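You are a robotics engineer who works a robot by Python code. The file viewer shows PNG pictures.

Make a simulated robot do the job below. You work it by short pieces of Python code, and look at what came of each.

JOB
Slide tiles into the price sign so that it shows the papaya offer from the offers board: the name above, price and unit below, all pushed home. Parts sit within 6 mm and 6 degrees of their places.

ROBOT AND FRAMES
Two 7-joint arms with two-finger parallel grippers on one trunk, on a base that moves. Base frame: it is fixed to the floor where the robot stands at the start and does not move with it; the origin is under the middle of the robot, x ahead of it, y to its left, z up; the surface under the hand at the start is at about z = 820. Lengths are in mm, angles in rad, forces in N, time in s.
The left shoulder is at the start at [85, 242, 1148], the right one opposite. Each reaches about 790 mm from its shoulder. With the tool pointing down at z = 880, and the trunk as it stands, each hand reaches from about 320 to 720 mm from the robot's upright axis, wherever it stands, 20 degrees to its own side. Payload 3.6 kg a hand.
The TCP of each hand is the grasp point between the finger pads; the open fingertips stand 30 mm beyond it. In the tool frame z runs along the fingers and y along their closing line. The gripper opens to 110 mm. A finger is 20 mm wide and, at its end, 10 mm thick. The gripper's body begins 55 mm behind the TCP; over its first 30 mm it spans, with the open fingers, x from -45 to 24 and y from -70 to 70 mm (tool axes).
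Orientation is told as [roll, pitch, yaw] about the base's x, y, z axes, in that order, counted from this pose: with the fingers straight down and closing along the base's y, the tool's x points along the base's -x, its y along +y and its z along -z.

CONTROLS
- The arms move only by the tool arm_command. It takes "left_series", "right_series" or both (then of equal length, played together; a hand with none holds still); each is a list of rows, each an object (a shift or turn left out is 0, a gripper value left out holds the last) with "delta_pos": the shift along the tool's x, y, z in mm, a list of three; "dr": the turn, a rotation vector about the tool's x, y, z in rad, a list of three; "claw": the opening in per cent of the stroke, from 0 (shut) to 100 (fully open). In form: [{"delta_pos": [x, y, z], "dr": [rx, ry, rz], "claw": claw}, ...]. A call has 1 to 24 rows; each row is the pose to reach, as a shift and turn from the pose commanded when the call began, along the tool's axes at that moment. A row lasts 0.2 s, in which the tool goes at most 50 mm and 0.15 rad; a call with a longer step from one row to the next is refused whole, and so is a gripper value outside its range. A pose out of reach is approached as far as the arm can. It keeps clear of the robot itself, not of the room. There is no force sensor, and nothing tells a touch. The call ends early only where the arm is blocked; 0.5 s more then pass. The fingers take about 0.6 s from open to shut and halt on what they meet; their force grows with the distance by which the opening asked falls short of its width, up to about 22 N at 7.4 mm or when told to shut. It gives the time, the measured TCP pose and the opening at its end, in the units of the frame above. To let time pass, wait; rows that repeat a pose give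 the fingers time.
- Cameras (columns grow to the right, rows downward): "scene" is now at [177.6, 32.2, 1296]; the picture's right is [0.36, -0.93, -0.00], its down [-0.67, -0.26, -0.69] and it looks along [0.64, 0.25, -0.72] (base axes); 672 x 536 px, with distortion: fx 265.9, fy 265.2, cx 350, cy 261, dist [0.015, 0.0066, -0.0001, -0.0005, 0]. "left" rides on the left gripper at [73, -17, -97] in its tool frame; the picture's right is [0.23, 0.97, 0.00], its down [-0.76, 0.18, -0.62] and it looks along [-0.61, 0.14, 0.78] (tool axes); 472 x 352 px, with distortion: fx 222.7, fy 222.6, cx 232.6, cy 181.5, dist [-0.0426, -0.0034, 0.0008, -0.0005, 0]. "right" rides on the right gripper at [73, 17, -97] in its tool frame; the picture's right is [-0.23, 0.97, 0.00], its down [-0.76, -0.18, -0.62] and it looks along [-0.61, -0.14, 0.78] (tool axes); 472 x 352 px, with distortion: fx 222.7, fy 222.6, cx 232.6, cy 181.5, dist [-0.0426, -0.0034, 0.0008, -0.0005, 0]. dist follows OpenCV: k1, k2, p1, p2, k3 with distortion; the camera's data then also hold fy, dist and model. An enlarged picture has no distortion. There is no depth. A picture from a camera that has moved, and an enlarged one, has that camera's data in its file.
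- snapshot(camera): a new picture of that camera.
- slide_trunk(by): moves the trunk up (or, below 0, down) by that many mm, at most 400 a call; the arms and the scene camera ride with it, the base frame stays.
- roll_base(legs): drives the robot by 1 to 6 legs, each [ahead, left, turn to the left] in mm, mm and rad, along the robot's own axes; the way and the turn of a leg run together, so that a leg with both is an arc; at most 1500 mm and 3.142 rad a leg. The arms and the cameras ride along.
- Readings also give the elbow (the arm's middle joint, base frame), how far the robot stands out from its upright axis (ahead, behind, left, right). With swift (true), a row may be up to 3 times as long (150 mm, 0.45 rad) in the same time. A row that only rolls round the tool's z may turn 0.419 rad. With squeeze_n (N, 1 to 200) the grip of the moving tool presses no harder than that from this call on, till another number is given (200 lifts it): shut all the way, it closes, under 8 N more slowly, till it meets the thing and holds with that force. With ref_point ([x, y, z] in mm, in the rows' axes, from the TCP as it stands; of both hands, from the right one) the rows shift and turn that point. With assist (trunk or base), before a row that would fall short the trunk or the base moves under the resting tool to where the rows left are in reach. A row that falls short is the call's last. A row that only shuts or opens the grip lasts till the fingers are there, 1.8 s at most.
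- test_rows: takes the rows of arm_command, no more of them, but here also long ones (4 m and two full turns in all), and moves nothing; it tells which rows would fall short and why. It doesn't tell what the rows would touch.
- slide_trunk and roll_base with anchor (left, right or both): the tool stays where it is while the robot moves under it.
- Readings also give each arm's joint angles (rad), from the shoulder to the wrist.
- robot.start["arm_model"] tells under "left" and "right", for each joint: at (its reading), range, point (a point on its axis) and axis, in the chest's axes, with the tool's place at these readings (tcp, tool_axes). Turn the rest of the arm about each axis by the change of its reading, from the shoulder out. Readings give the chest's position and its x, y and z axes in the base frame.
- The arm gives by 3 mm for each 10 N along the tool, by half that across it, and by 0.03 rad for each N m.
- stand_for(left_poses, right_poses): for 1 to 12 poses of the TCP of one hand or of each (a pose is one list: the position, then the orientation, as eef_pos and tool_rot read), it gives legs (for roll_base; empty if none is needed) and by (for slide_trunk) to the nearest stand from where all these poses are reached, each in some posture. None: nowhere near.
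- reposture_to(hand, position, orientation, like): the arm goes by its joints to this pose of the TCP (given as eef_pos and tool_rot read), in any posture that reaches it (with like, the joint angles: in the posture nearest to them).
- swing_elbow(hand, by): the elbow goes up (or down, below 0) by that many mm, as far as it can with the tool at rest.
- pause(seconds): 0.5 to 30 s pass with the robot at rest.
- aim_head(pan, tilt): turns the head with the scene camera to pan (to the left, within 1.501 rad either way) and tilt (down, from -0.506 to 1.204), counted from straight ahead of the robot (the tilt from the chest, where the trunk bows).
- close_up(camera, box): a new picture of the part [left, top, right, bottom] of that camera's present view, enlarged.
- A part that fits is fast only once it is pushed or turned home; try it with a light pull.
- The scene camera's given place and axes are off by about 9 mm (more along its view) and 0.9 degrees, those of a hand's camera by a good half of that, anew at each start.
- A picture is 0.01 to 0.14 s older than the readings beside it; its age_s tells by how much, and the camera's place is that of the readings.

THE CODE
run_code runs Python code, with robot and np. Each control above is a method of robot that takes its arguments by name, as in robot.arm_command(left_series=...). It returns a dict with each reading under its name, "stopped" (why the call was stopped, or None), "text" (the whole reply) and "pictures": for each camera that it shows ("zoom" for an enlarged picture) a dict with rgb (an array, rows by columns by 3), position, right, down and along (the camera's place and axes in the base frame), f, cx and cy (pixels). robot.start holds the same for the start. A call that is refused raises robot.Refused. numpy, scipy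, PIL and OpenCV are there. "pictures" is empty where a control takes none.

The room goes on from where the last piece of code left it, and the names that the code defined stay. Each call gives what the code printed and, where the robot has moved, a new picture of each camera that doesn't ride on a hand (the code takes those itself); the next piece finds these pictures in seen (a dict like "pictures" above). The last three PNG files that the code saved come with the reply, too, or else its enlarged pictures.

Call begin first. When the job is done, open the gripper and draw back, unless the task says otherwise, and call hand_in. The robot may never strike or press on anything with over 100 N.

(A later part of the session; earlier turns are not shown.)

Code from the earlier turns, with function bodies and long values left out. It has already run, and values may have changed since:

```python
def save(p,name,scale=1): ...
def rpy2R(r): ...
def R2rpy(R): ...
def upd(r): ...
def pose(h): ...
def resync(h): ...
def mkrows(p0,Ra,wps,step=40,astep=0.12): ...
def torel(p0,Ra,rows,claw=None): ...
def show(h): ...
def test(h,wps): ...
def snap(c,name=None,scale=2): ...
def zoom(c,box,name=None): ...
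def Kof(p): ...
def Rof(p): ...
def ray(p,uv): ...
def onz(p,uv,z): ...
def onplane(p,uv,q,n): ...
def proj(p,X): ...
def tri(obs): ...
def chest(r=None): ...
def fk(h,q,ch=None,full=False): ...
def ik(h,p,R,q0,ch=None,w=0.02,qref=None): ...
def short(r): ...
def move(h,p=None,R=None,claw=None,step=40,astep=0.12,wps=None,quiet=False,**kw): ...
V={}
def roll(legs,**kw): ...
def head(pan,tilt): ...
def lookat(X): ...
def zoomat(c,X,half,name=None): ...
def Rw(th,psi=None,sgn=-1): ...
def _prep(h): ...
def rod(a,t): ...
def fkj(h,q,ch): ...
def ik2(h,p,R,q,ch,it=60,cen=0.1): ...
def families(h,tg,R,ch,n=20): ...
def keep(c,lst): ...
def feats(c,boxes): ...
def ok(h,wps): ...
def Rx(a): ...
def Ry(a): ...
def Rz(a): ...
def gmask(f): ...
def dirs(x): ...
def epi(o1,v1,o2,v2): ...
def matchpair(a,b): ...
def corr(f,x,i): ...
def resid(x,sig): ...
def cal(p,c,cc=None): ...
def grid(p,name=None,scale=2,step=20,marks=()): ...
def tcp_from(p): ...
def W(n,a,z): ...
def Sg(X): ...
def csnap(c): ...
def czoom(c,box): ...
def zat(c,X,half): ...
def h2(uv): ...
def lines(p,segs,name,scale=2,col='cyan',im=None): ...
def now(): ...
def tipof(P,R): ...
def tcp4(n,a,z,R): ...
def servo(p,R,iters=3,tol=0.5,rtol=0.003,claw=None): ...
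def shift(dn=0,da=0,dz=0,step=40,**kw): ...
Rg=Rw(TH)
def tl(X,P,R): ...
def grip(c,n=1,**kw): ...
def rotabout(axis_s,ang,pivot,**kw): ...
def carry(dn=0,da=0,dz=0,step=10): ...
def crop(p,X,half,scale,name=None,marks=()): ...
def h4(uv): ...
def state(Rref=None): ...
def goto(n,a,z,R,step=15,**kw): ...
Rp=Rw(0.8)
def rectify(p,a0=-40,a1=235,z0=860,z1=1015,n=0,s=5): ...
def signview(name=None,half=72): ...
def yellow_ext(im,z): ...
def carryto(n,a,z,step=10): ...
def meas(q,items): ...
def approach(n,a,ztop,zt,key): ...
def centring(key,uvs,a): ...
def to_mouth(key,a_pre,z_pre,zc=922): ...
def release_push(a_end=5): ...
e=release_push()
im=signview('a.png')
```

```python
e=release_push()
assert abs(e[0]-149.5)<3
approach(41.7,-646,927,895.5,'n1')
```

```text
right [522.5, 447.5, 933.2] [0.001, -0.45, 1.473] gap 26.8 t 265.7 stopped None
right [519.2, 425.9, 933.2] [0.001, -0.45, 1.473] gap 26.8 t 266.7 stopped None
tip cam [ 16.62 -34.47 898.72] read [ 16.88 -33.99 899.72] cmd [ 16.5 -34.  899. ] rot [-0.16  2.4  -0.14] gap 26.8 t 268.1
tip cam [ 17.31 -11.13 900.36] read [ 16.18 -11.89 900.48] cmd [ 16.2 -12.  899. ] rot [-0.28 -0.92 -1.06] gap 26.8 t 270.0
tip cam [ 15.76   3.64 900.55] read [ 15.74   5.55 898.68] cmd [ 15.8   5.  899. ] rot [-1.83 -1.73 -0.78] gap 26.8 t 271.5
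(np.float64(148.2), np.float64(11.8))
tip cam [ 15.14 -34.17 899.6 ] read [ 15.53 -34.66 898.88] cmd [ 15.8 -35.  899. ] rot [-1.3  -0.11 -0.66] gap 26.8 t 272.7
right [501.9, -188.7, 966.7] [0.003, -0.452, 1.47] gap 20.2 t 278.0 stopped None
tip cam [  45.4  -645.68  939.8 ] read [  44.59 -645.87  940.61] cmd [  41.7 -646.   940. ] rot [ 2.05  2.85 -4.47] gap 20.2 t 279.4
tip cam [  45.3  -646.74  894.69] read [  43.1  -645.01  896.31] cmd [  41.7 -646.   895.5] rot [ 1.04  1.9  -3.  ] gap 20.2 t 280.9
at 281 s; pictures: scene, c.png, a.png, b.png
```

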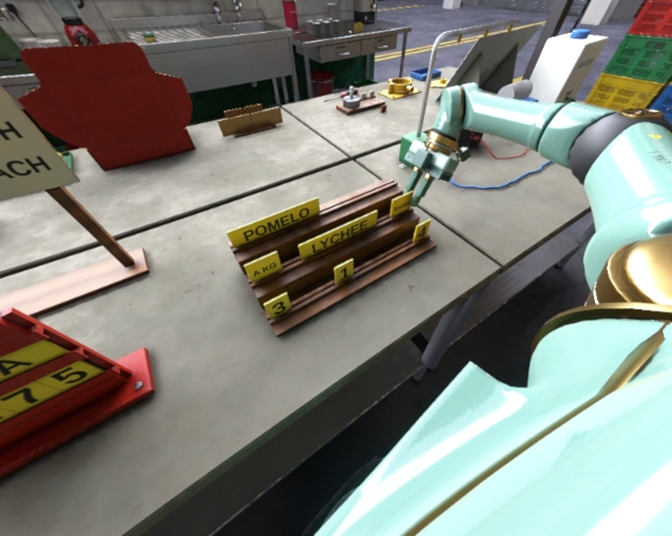

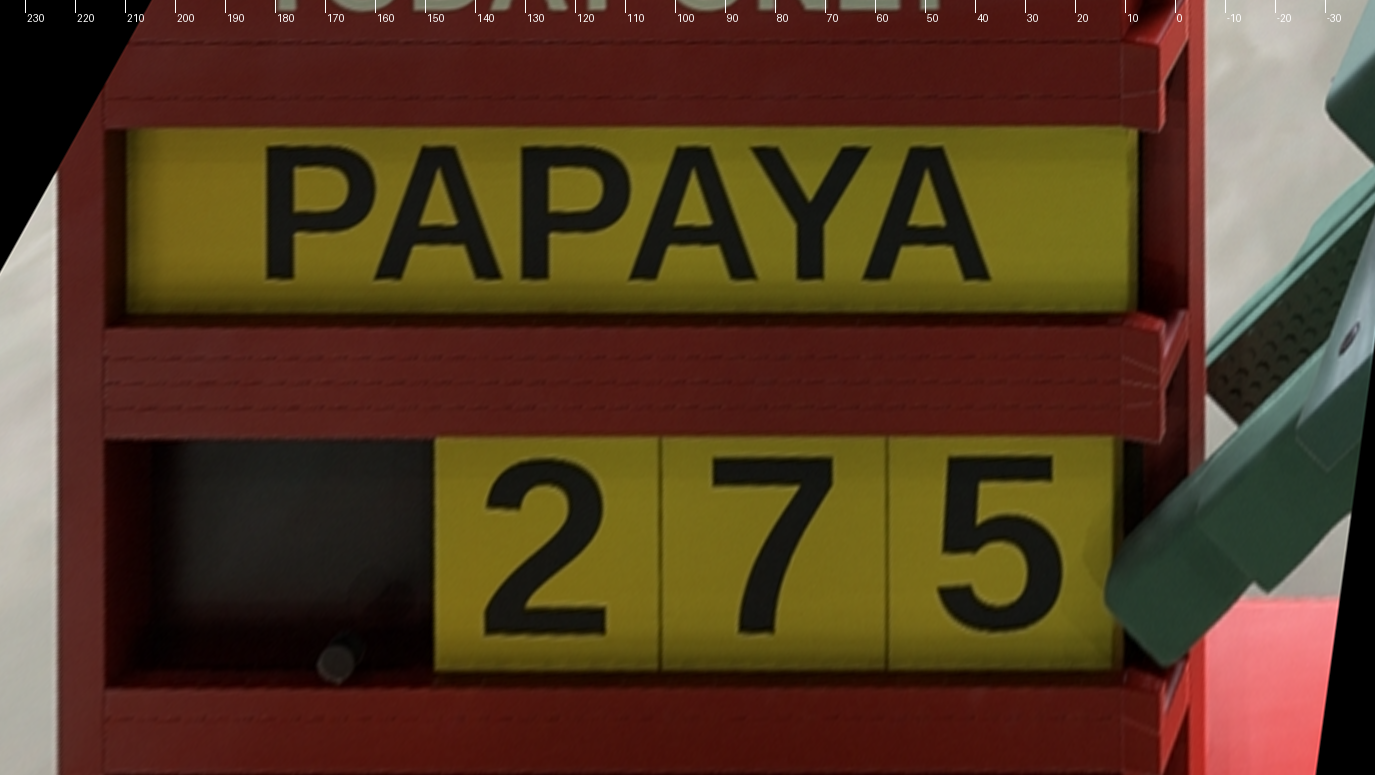

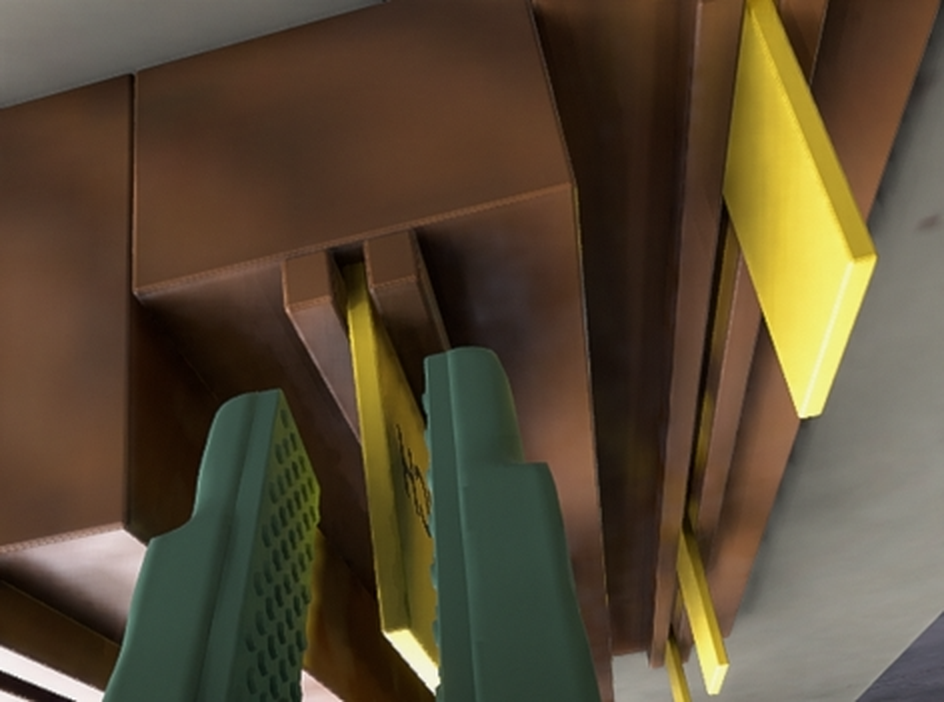

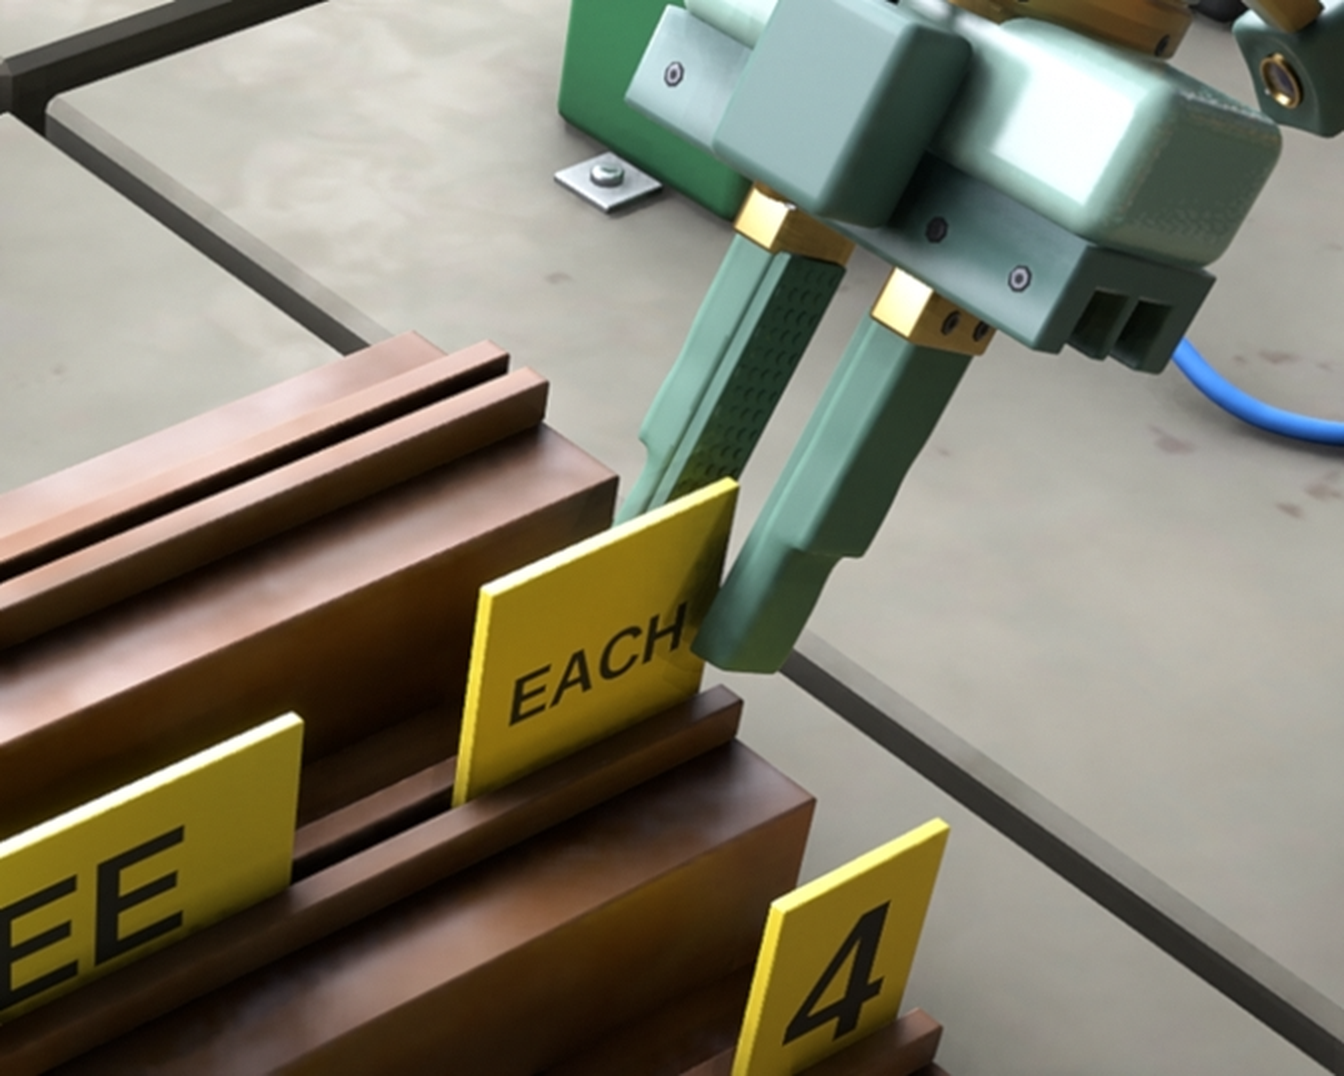

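```python
centring('n1',[(384,632),(408,628),(344,267),(362,263)],-654.2)
to_mouth('n2',-64,905.2,zc=926)
```

```text
[  45.58 -654.2   927.32] [-7.51 -0.25 -2.62]
[  42.42 -654.2   927.35] [-7.51  2.91 -2.64]
[  45.59 -654.2   868.25] [18.24 -0.37 50.54]
[  42.71 -654.2   868.3 ] [18.22  2.52 50.5 ]
off -1.1027682059311221
right [499.6, -188.2, 922.4] [0.003, -0.452, 1.47] gap 20.2 t 281.4 stopped None
right [500.0, -188.2, 922.0] [0.003, -0.452, 1.47] gap 3.4 t 282.3 stopped None
tip [  42.39 -644.53  914.86] read [  41.13 -644.4   915.21] cmd [  40.6 -646.   915.5] rot [ 0.13  3.14 -4.94] gap 3.4 t 283.7
tip [  40.9  -645.81  925.51] read [  40.36 -644.78  926.31] cmd [  40.6 -646.   926. ] rot [ 1.84  0.42 -2.93] gap 3.4 t 284.3
tip [  -5.46 -639.24  925.4 ] read [  -6.21 -636.95  925.11] cmd [  -5. -639.  926.] rot [ 1.22  2.56 -4.39] gap 3.4 t 286.4
tip [  -4.73 -379.61  926.79] read [  -5.06 -379.35  927.6 ] cmd [  -5. -380.  926.] rot [ 2.16  3.87 -2.41] gap 3.4 t 292.2
tip [  -1.88 -201.61  927.35] read [  -2.03 -200.47  927.18] cmd [  -2. -200.  926.] rot [ 4.58 -0.17 -1.8 ] gap 3.4 t 296.4
tip [  1.09 -89.02 905.68] read [  1.56 -87.69 906.48] cmd [  1.3 -89.  905.2] rot [ 5.76  0.65 -2.83] gap 3.4 t 300.7
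tip [  1.15 -62.   905.38] read [  0.54 -62.77 907.18] cmd [  1.3 -64.  905.2] rot [ 4.88  0.35 -0.8 ] gap 3.4 t 302.1
at 302 s; pictures: scene, a.png, b.png
```

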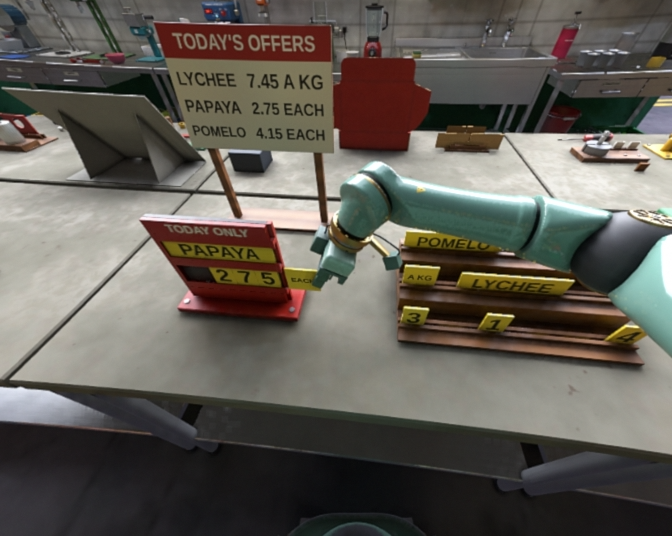

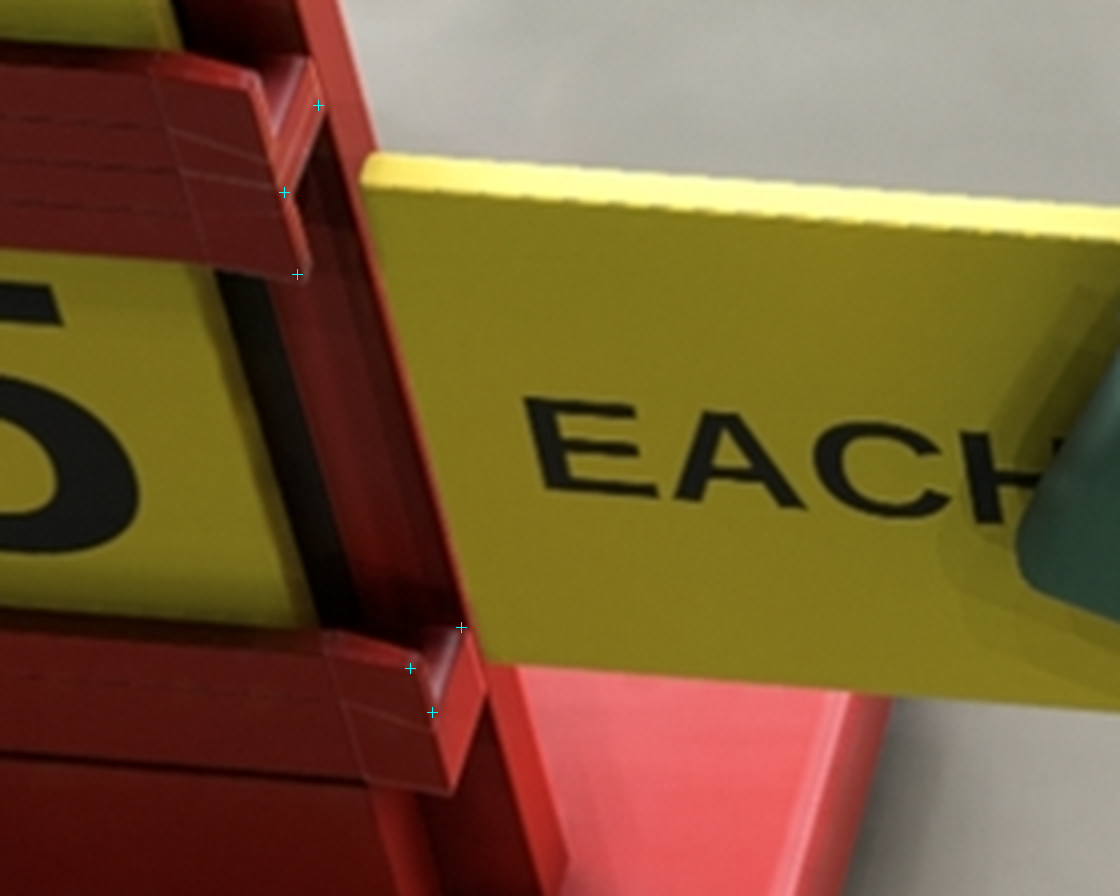

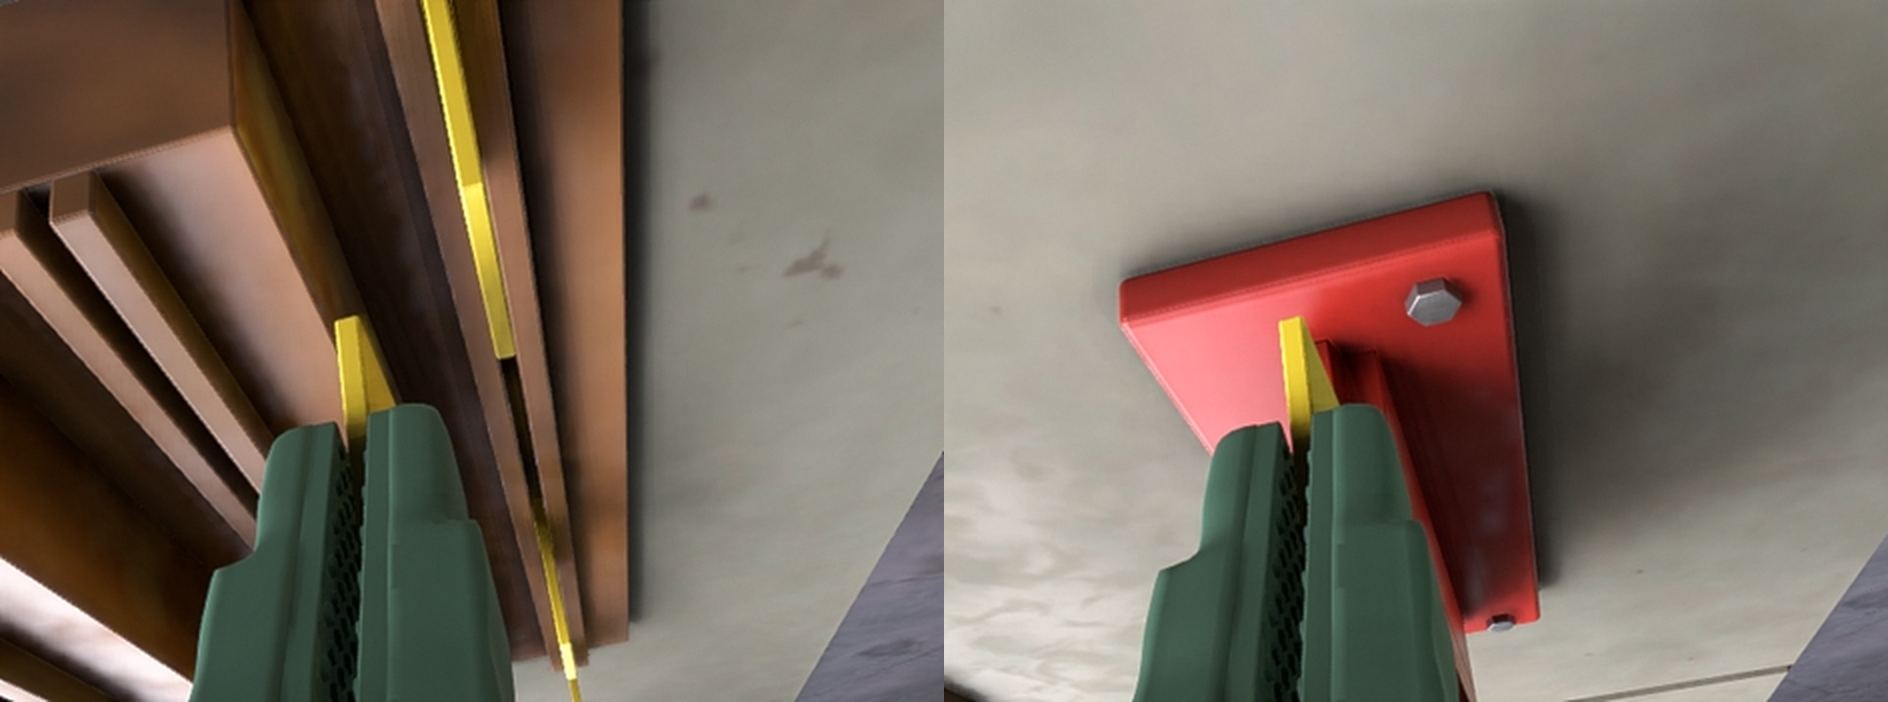

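```python
meas(V['n2'],[('TLf',(362,186),0),('BLf',(490,660),0),('ceil back 940.5',(325,107),6.3),('floor front 874.8',(438,710),-3)])
carry(dz=-0.9,dn=-0.1,step=2)
for da in (16,17,16.5):
    carry(da=da,step=2.5); im=signview('a.png'); print(yellow_ext(im,925))
```

```text
TLf [  0.    -3.95 938.47]
BLf [  0.    -3.89 878.77]
ceil back 940.5 [  6.3    0.46 940.42]
floor front 874.8 [ -3.     0.49 875.15]
tip [  1.97 -63.54 904.23] read [ -0.87 -62.13 904.77] cmd [  1.2 -64.  904.3] rot [ 5.24 -0.04 -1.89] gap 3.4 t 302.5
tip [  1.14 -47.92 905.16] read [  2.07 -46.52 905.84] cmd [  1.2 -48.  904.3] rot [ 5.6   1.14 -2.56] gap 3.4 t 304.3
(np.float64(148.4), np.float64(-35.8))
tip [  1.58 -31.62 905.01] read [  1.38 -30.21 905.44] cmd [  1.2 -31.  904.3] rot [ 2.65  0.56 -1.66] gap 3.4 t 306.0
(np.float64(165.4), np.float64(-27.0))
tip [  1.73 -13.65 903.96] read [  1.19 -13.53 904.35] cmd [  1.2 -14.5 904.3] rot [ 4.67 -0.07 -1.03] gap 3.4 t 307.7
(np.float64(182.6), np.float64(-5.6))
at 308 s; pictures: scene, a.png
```

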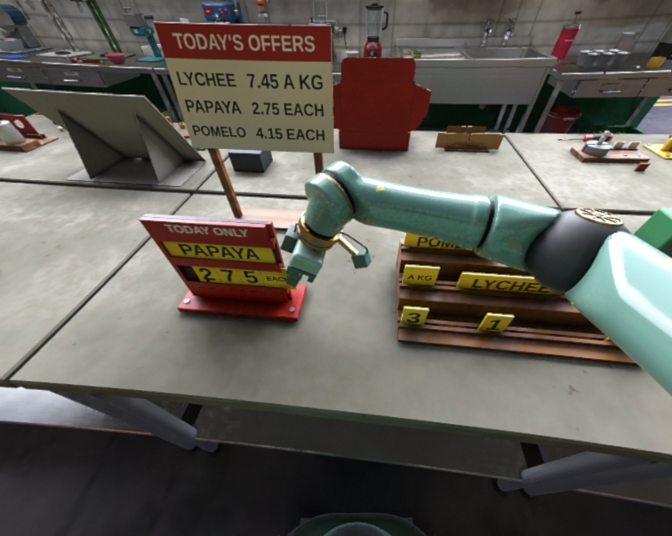

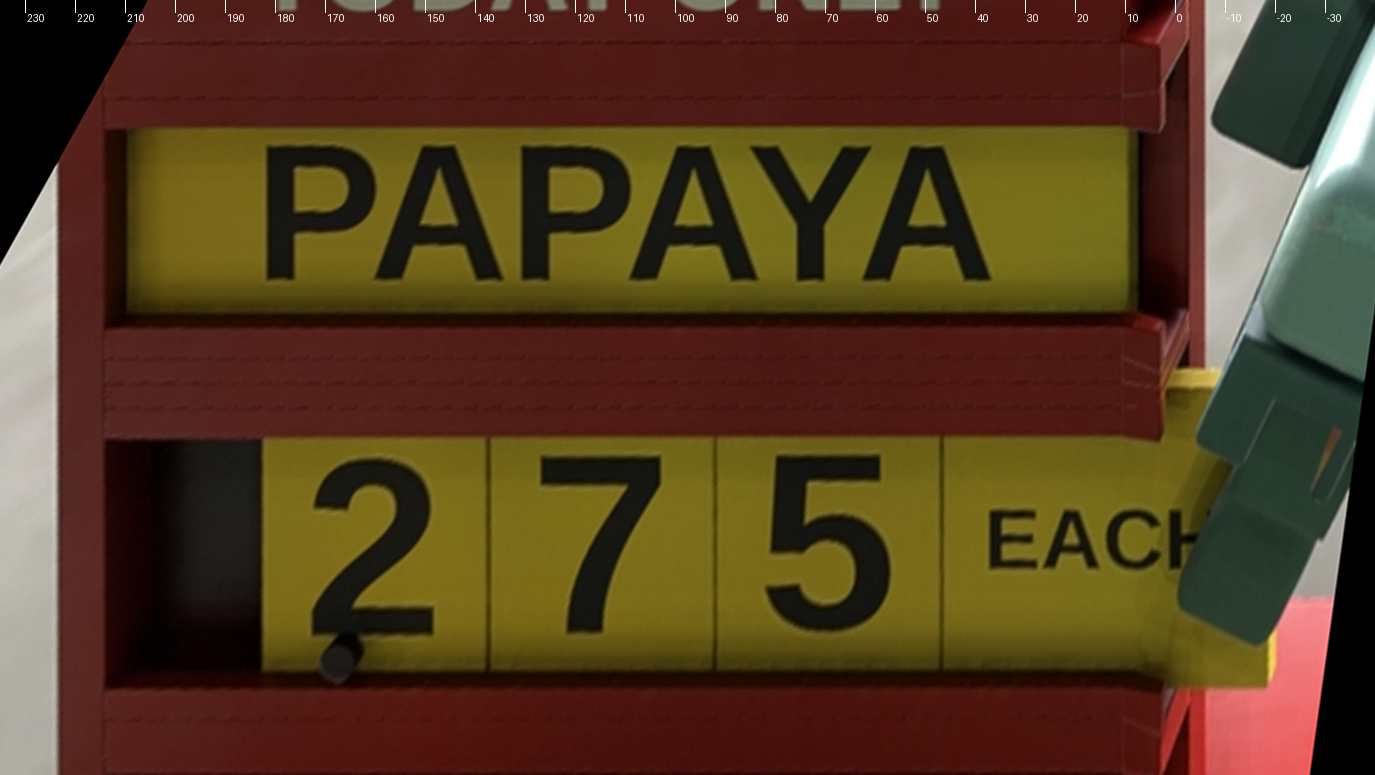

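```python
grip(24,3)
shift(da=-26,step=8)
goto(16.8,-40,899,Rp,astep=0.08)
goto(16.2,-12,899,Rp,step=3)
for a in (-3,-0.5,1.0,2.5):
    goto(15.8,a,899,Rp,step=2); im=signview('a.png'); print(a,yellow_ext(im,925))
```

```text
right [521.1, 445.6, 931.8] [0.002, -0.455, 1.474] gap 26.2 t 308.8 stopped None
right [518.5, 419.0, 931.4] [0.0, -0.455, 1.474] gap 26.2 t 310.0 stopped None
tip cam [ 16.97 -40.92 899.67] read [ 15.52 -39.31 900.55] cmd [ 16.8 -40.  899. ] rot [ 6.05 -1.46  0.87] gap 26.2 t 311.4
tip cam [ 18.27 -12.32 898.8 ] read [ 16.2  -11.16 899.91] cmd [ 16.2 -12.  899. ] rot [ 4.77 -2.41  0.57] gap 26.2 t 313.7
tip cam [ 16.99  -3.26 899.01] read [ 16.25  -3.42 901.11] cmd [ 15.8  -3.  899. ] rot [ 4.86 -2.37  1.96] gap 26.2 t 315.2
-3 (np.float64(205.8), np.float64(3.0))
tip cam [ 15.94   0.24 899.02] read [ 15.67  -0.57 900.21] cmd [ 15.8  -0.5 899. ] rot [ 4.94 -1.72  1.12] gap 26.2 t 315.7
-0.5 (np.float64(208.8), np.float64(6.2))
tip cam [ 17.32   0.84 899.79] read [ 15.99   2.38 899.51] cmd [ 15.8   1.  899. ] rot [ 4.91 -0.29 -0.16] gap 26.2 t 316.3
1.0 (np.float64(210.0), np.float64(8.8))
tip cam [ 15.8    1.17 900.03] read [ 15.53   1.99 900.46] cmd [ 15.8   2.5 899. ] rot [ 2.93 -1.66  1.45] gap 26.2 t 317.0
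2.5 (np.float64(210.0), np.float64(9.2))
at 317 s; pictures: scene, a.png
```

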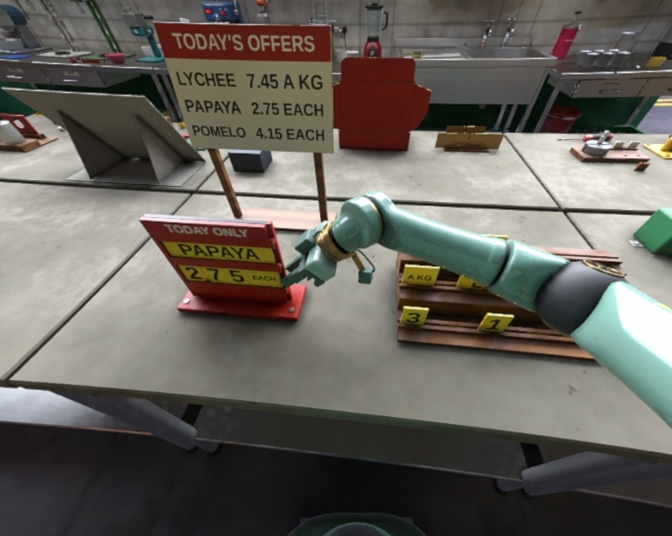

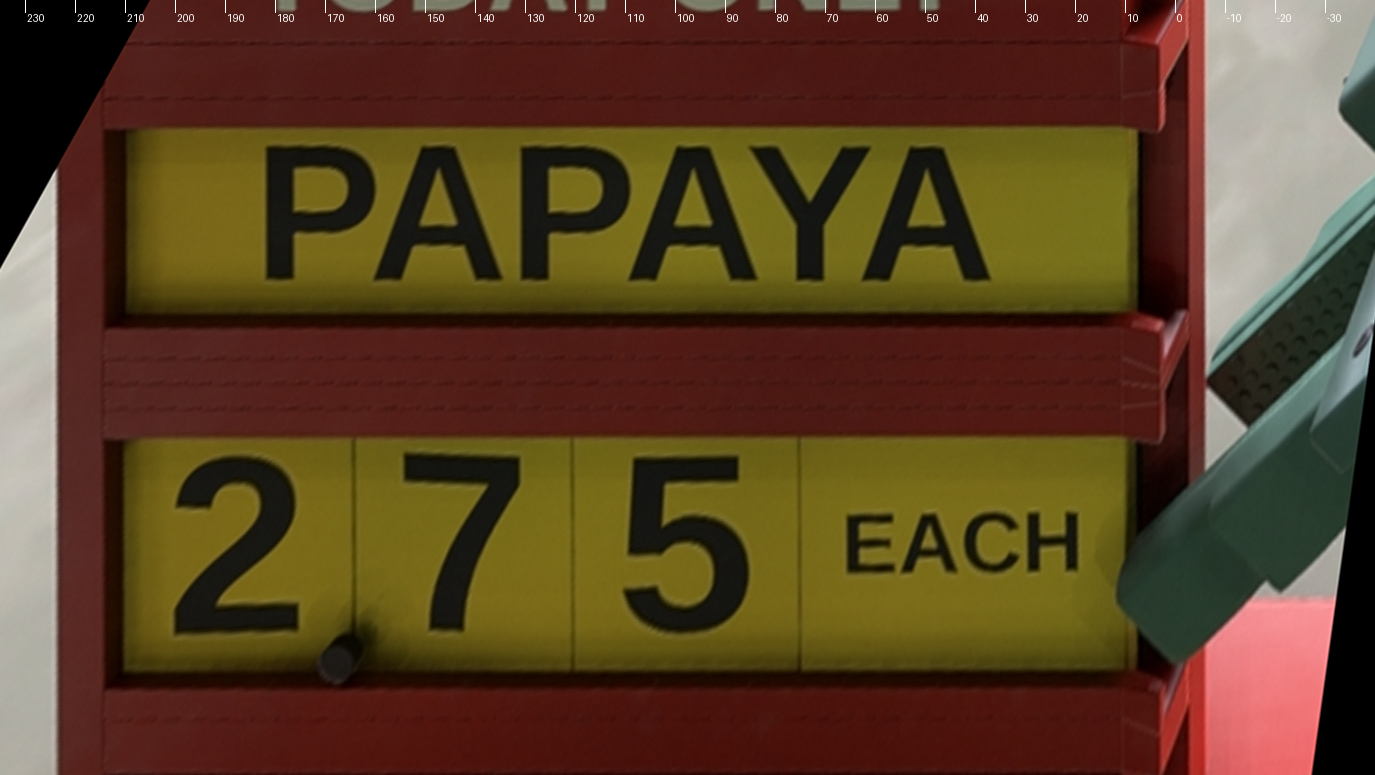

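```python
goto(15.8,-6,899,Rp,step=2)
goto(15.8,-45,899,Rp,step=10)
goto(0,-80,980,Rg,step=20)
goto(-30,-130,1090,Rg,step=30,claw=100)
upd(robot.pause(seconds=2))
im=signview('a.png',half=80); print(yellow_ext(im,925),yellow_ext(im,987))
z=zat('scene',W(0,100,945),90); grid(z,'b.png')
z=czoom('right',[150,60,310,200]); grid(z,'c.png')
```

```text
tip cam [ 16.46  -6.24 900.72] read [ 15.19  -4.23 899.41] cmd [ 15.8  -6.  899. ] rot [ 5.11 -0.67  0.95] gap 26.2 t 318.3
tip cam [ 15.86 -45.43 898.86] read [ 14.21 -45.5  899.43] cmd [ 15.8 -45.  899. ] rot [ 5.93 -1.68  1.88] gap 26.2 t 319.5
tip cam [ -0.59 -78.83 981.28] read [ -1.29 -79.2  979.89] cmd [ -0. -80. 980.] rot [ 7.09 -1.68  1.28] gap 26.2 t 320.8
tip cam [ -28.8  -128.48 1088.2 ] read [ -29.19 -128.19 1088.21] cmd [ -30. -130. 1090.] rot [ 2.66 -4.9   1.44] gap 109.5 t 322.2
(np.float64(210.0), np.float64(7.2)) (np.float64(209.2), np.float64(7.6))
at 324 s; pictures: scene, a.png, b.png, c.png
```

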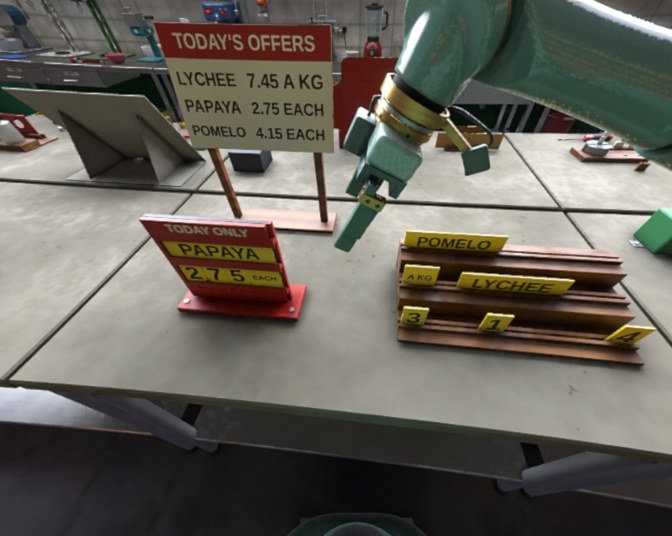

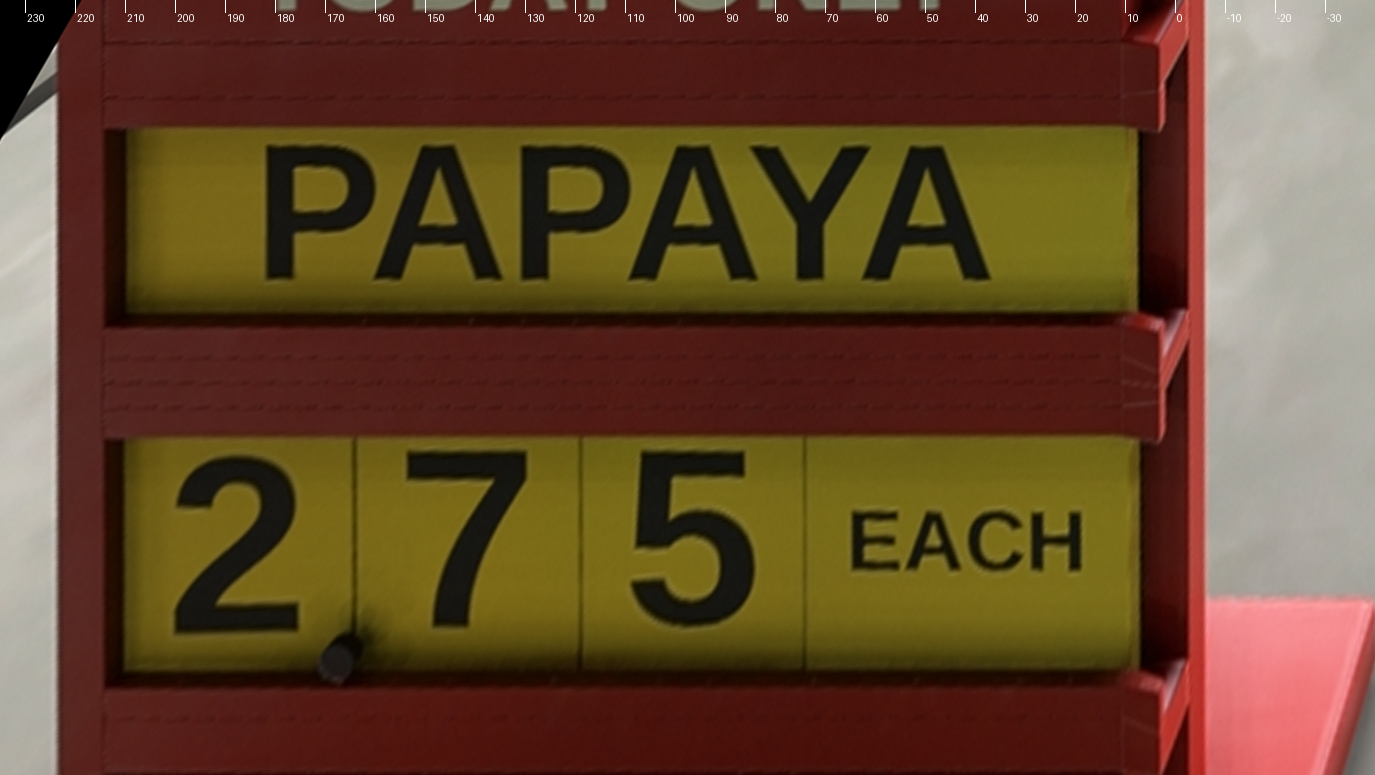

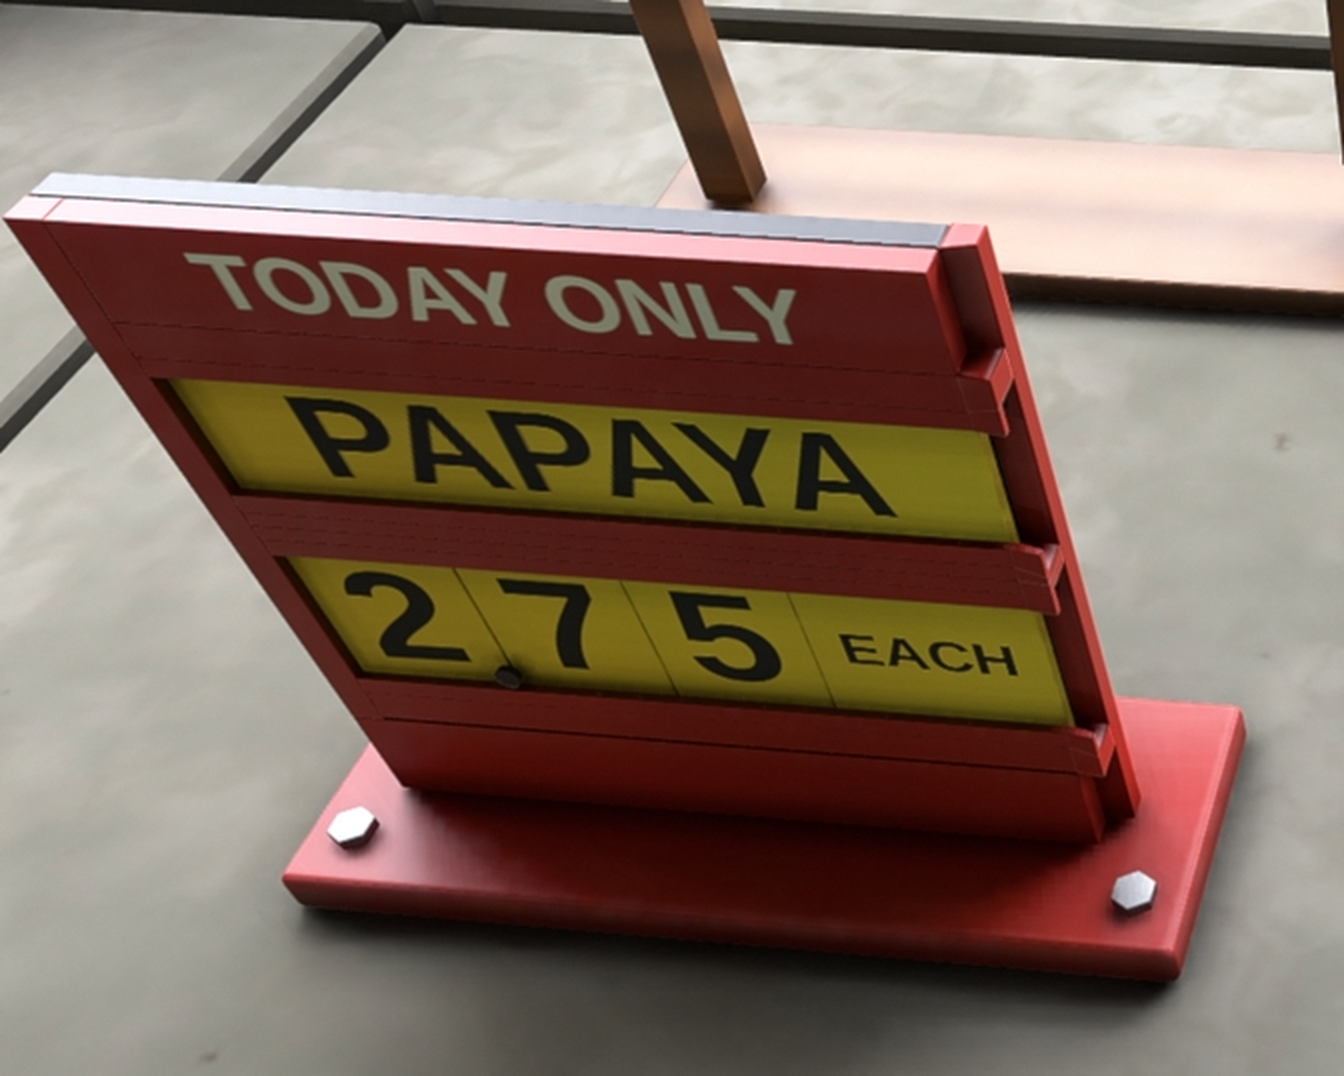

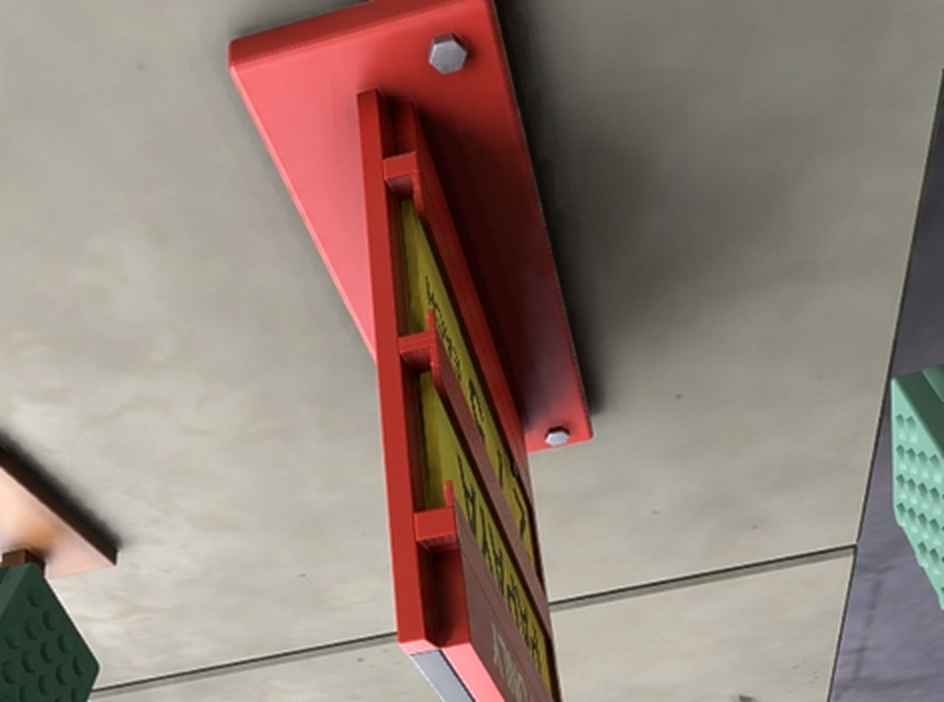

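Request:
hand_in()

```text
Handed in.
```

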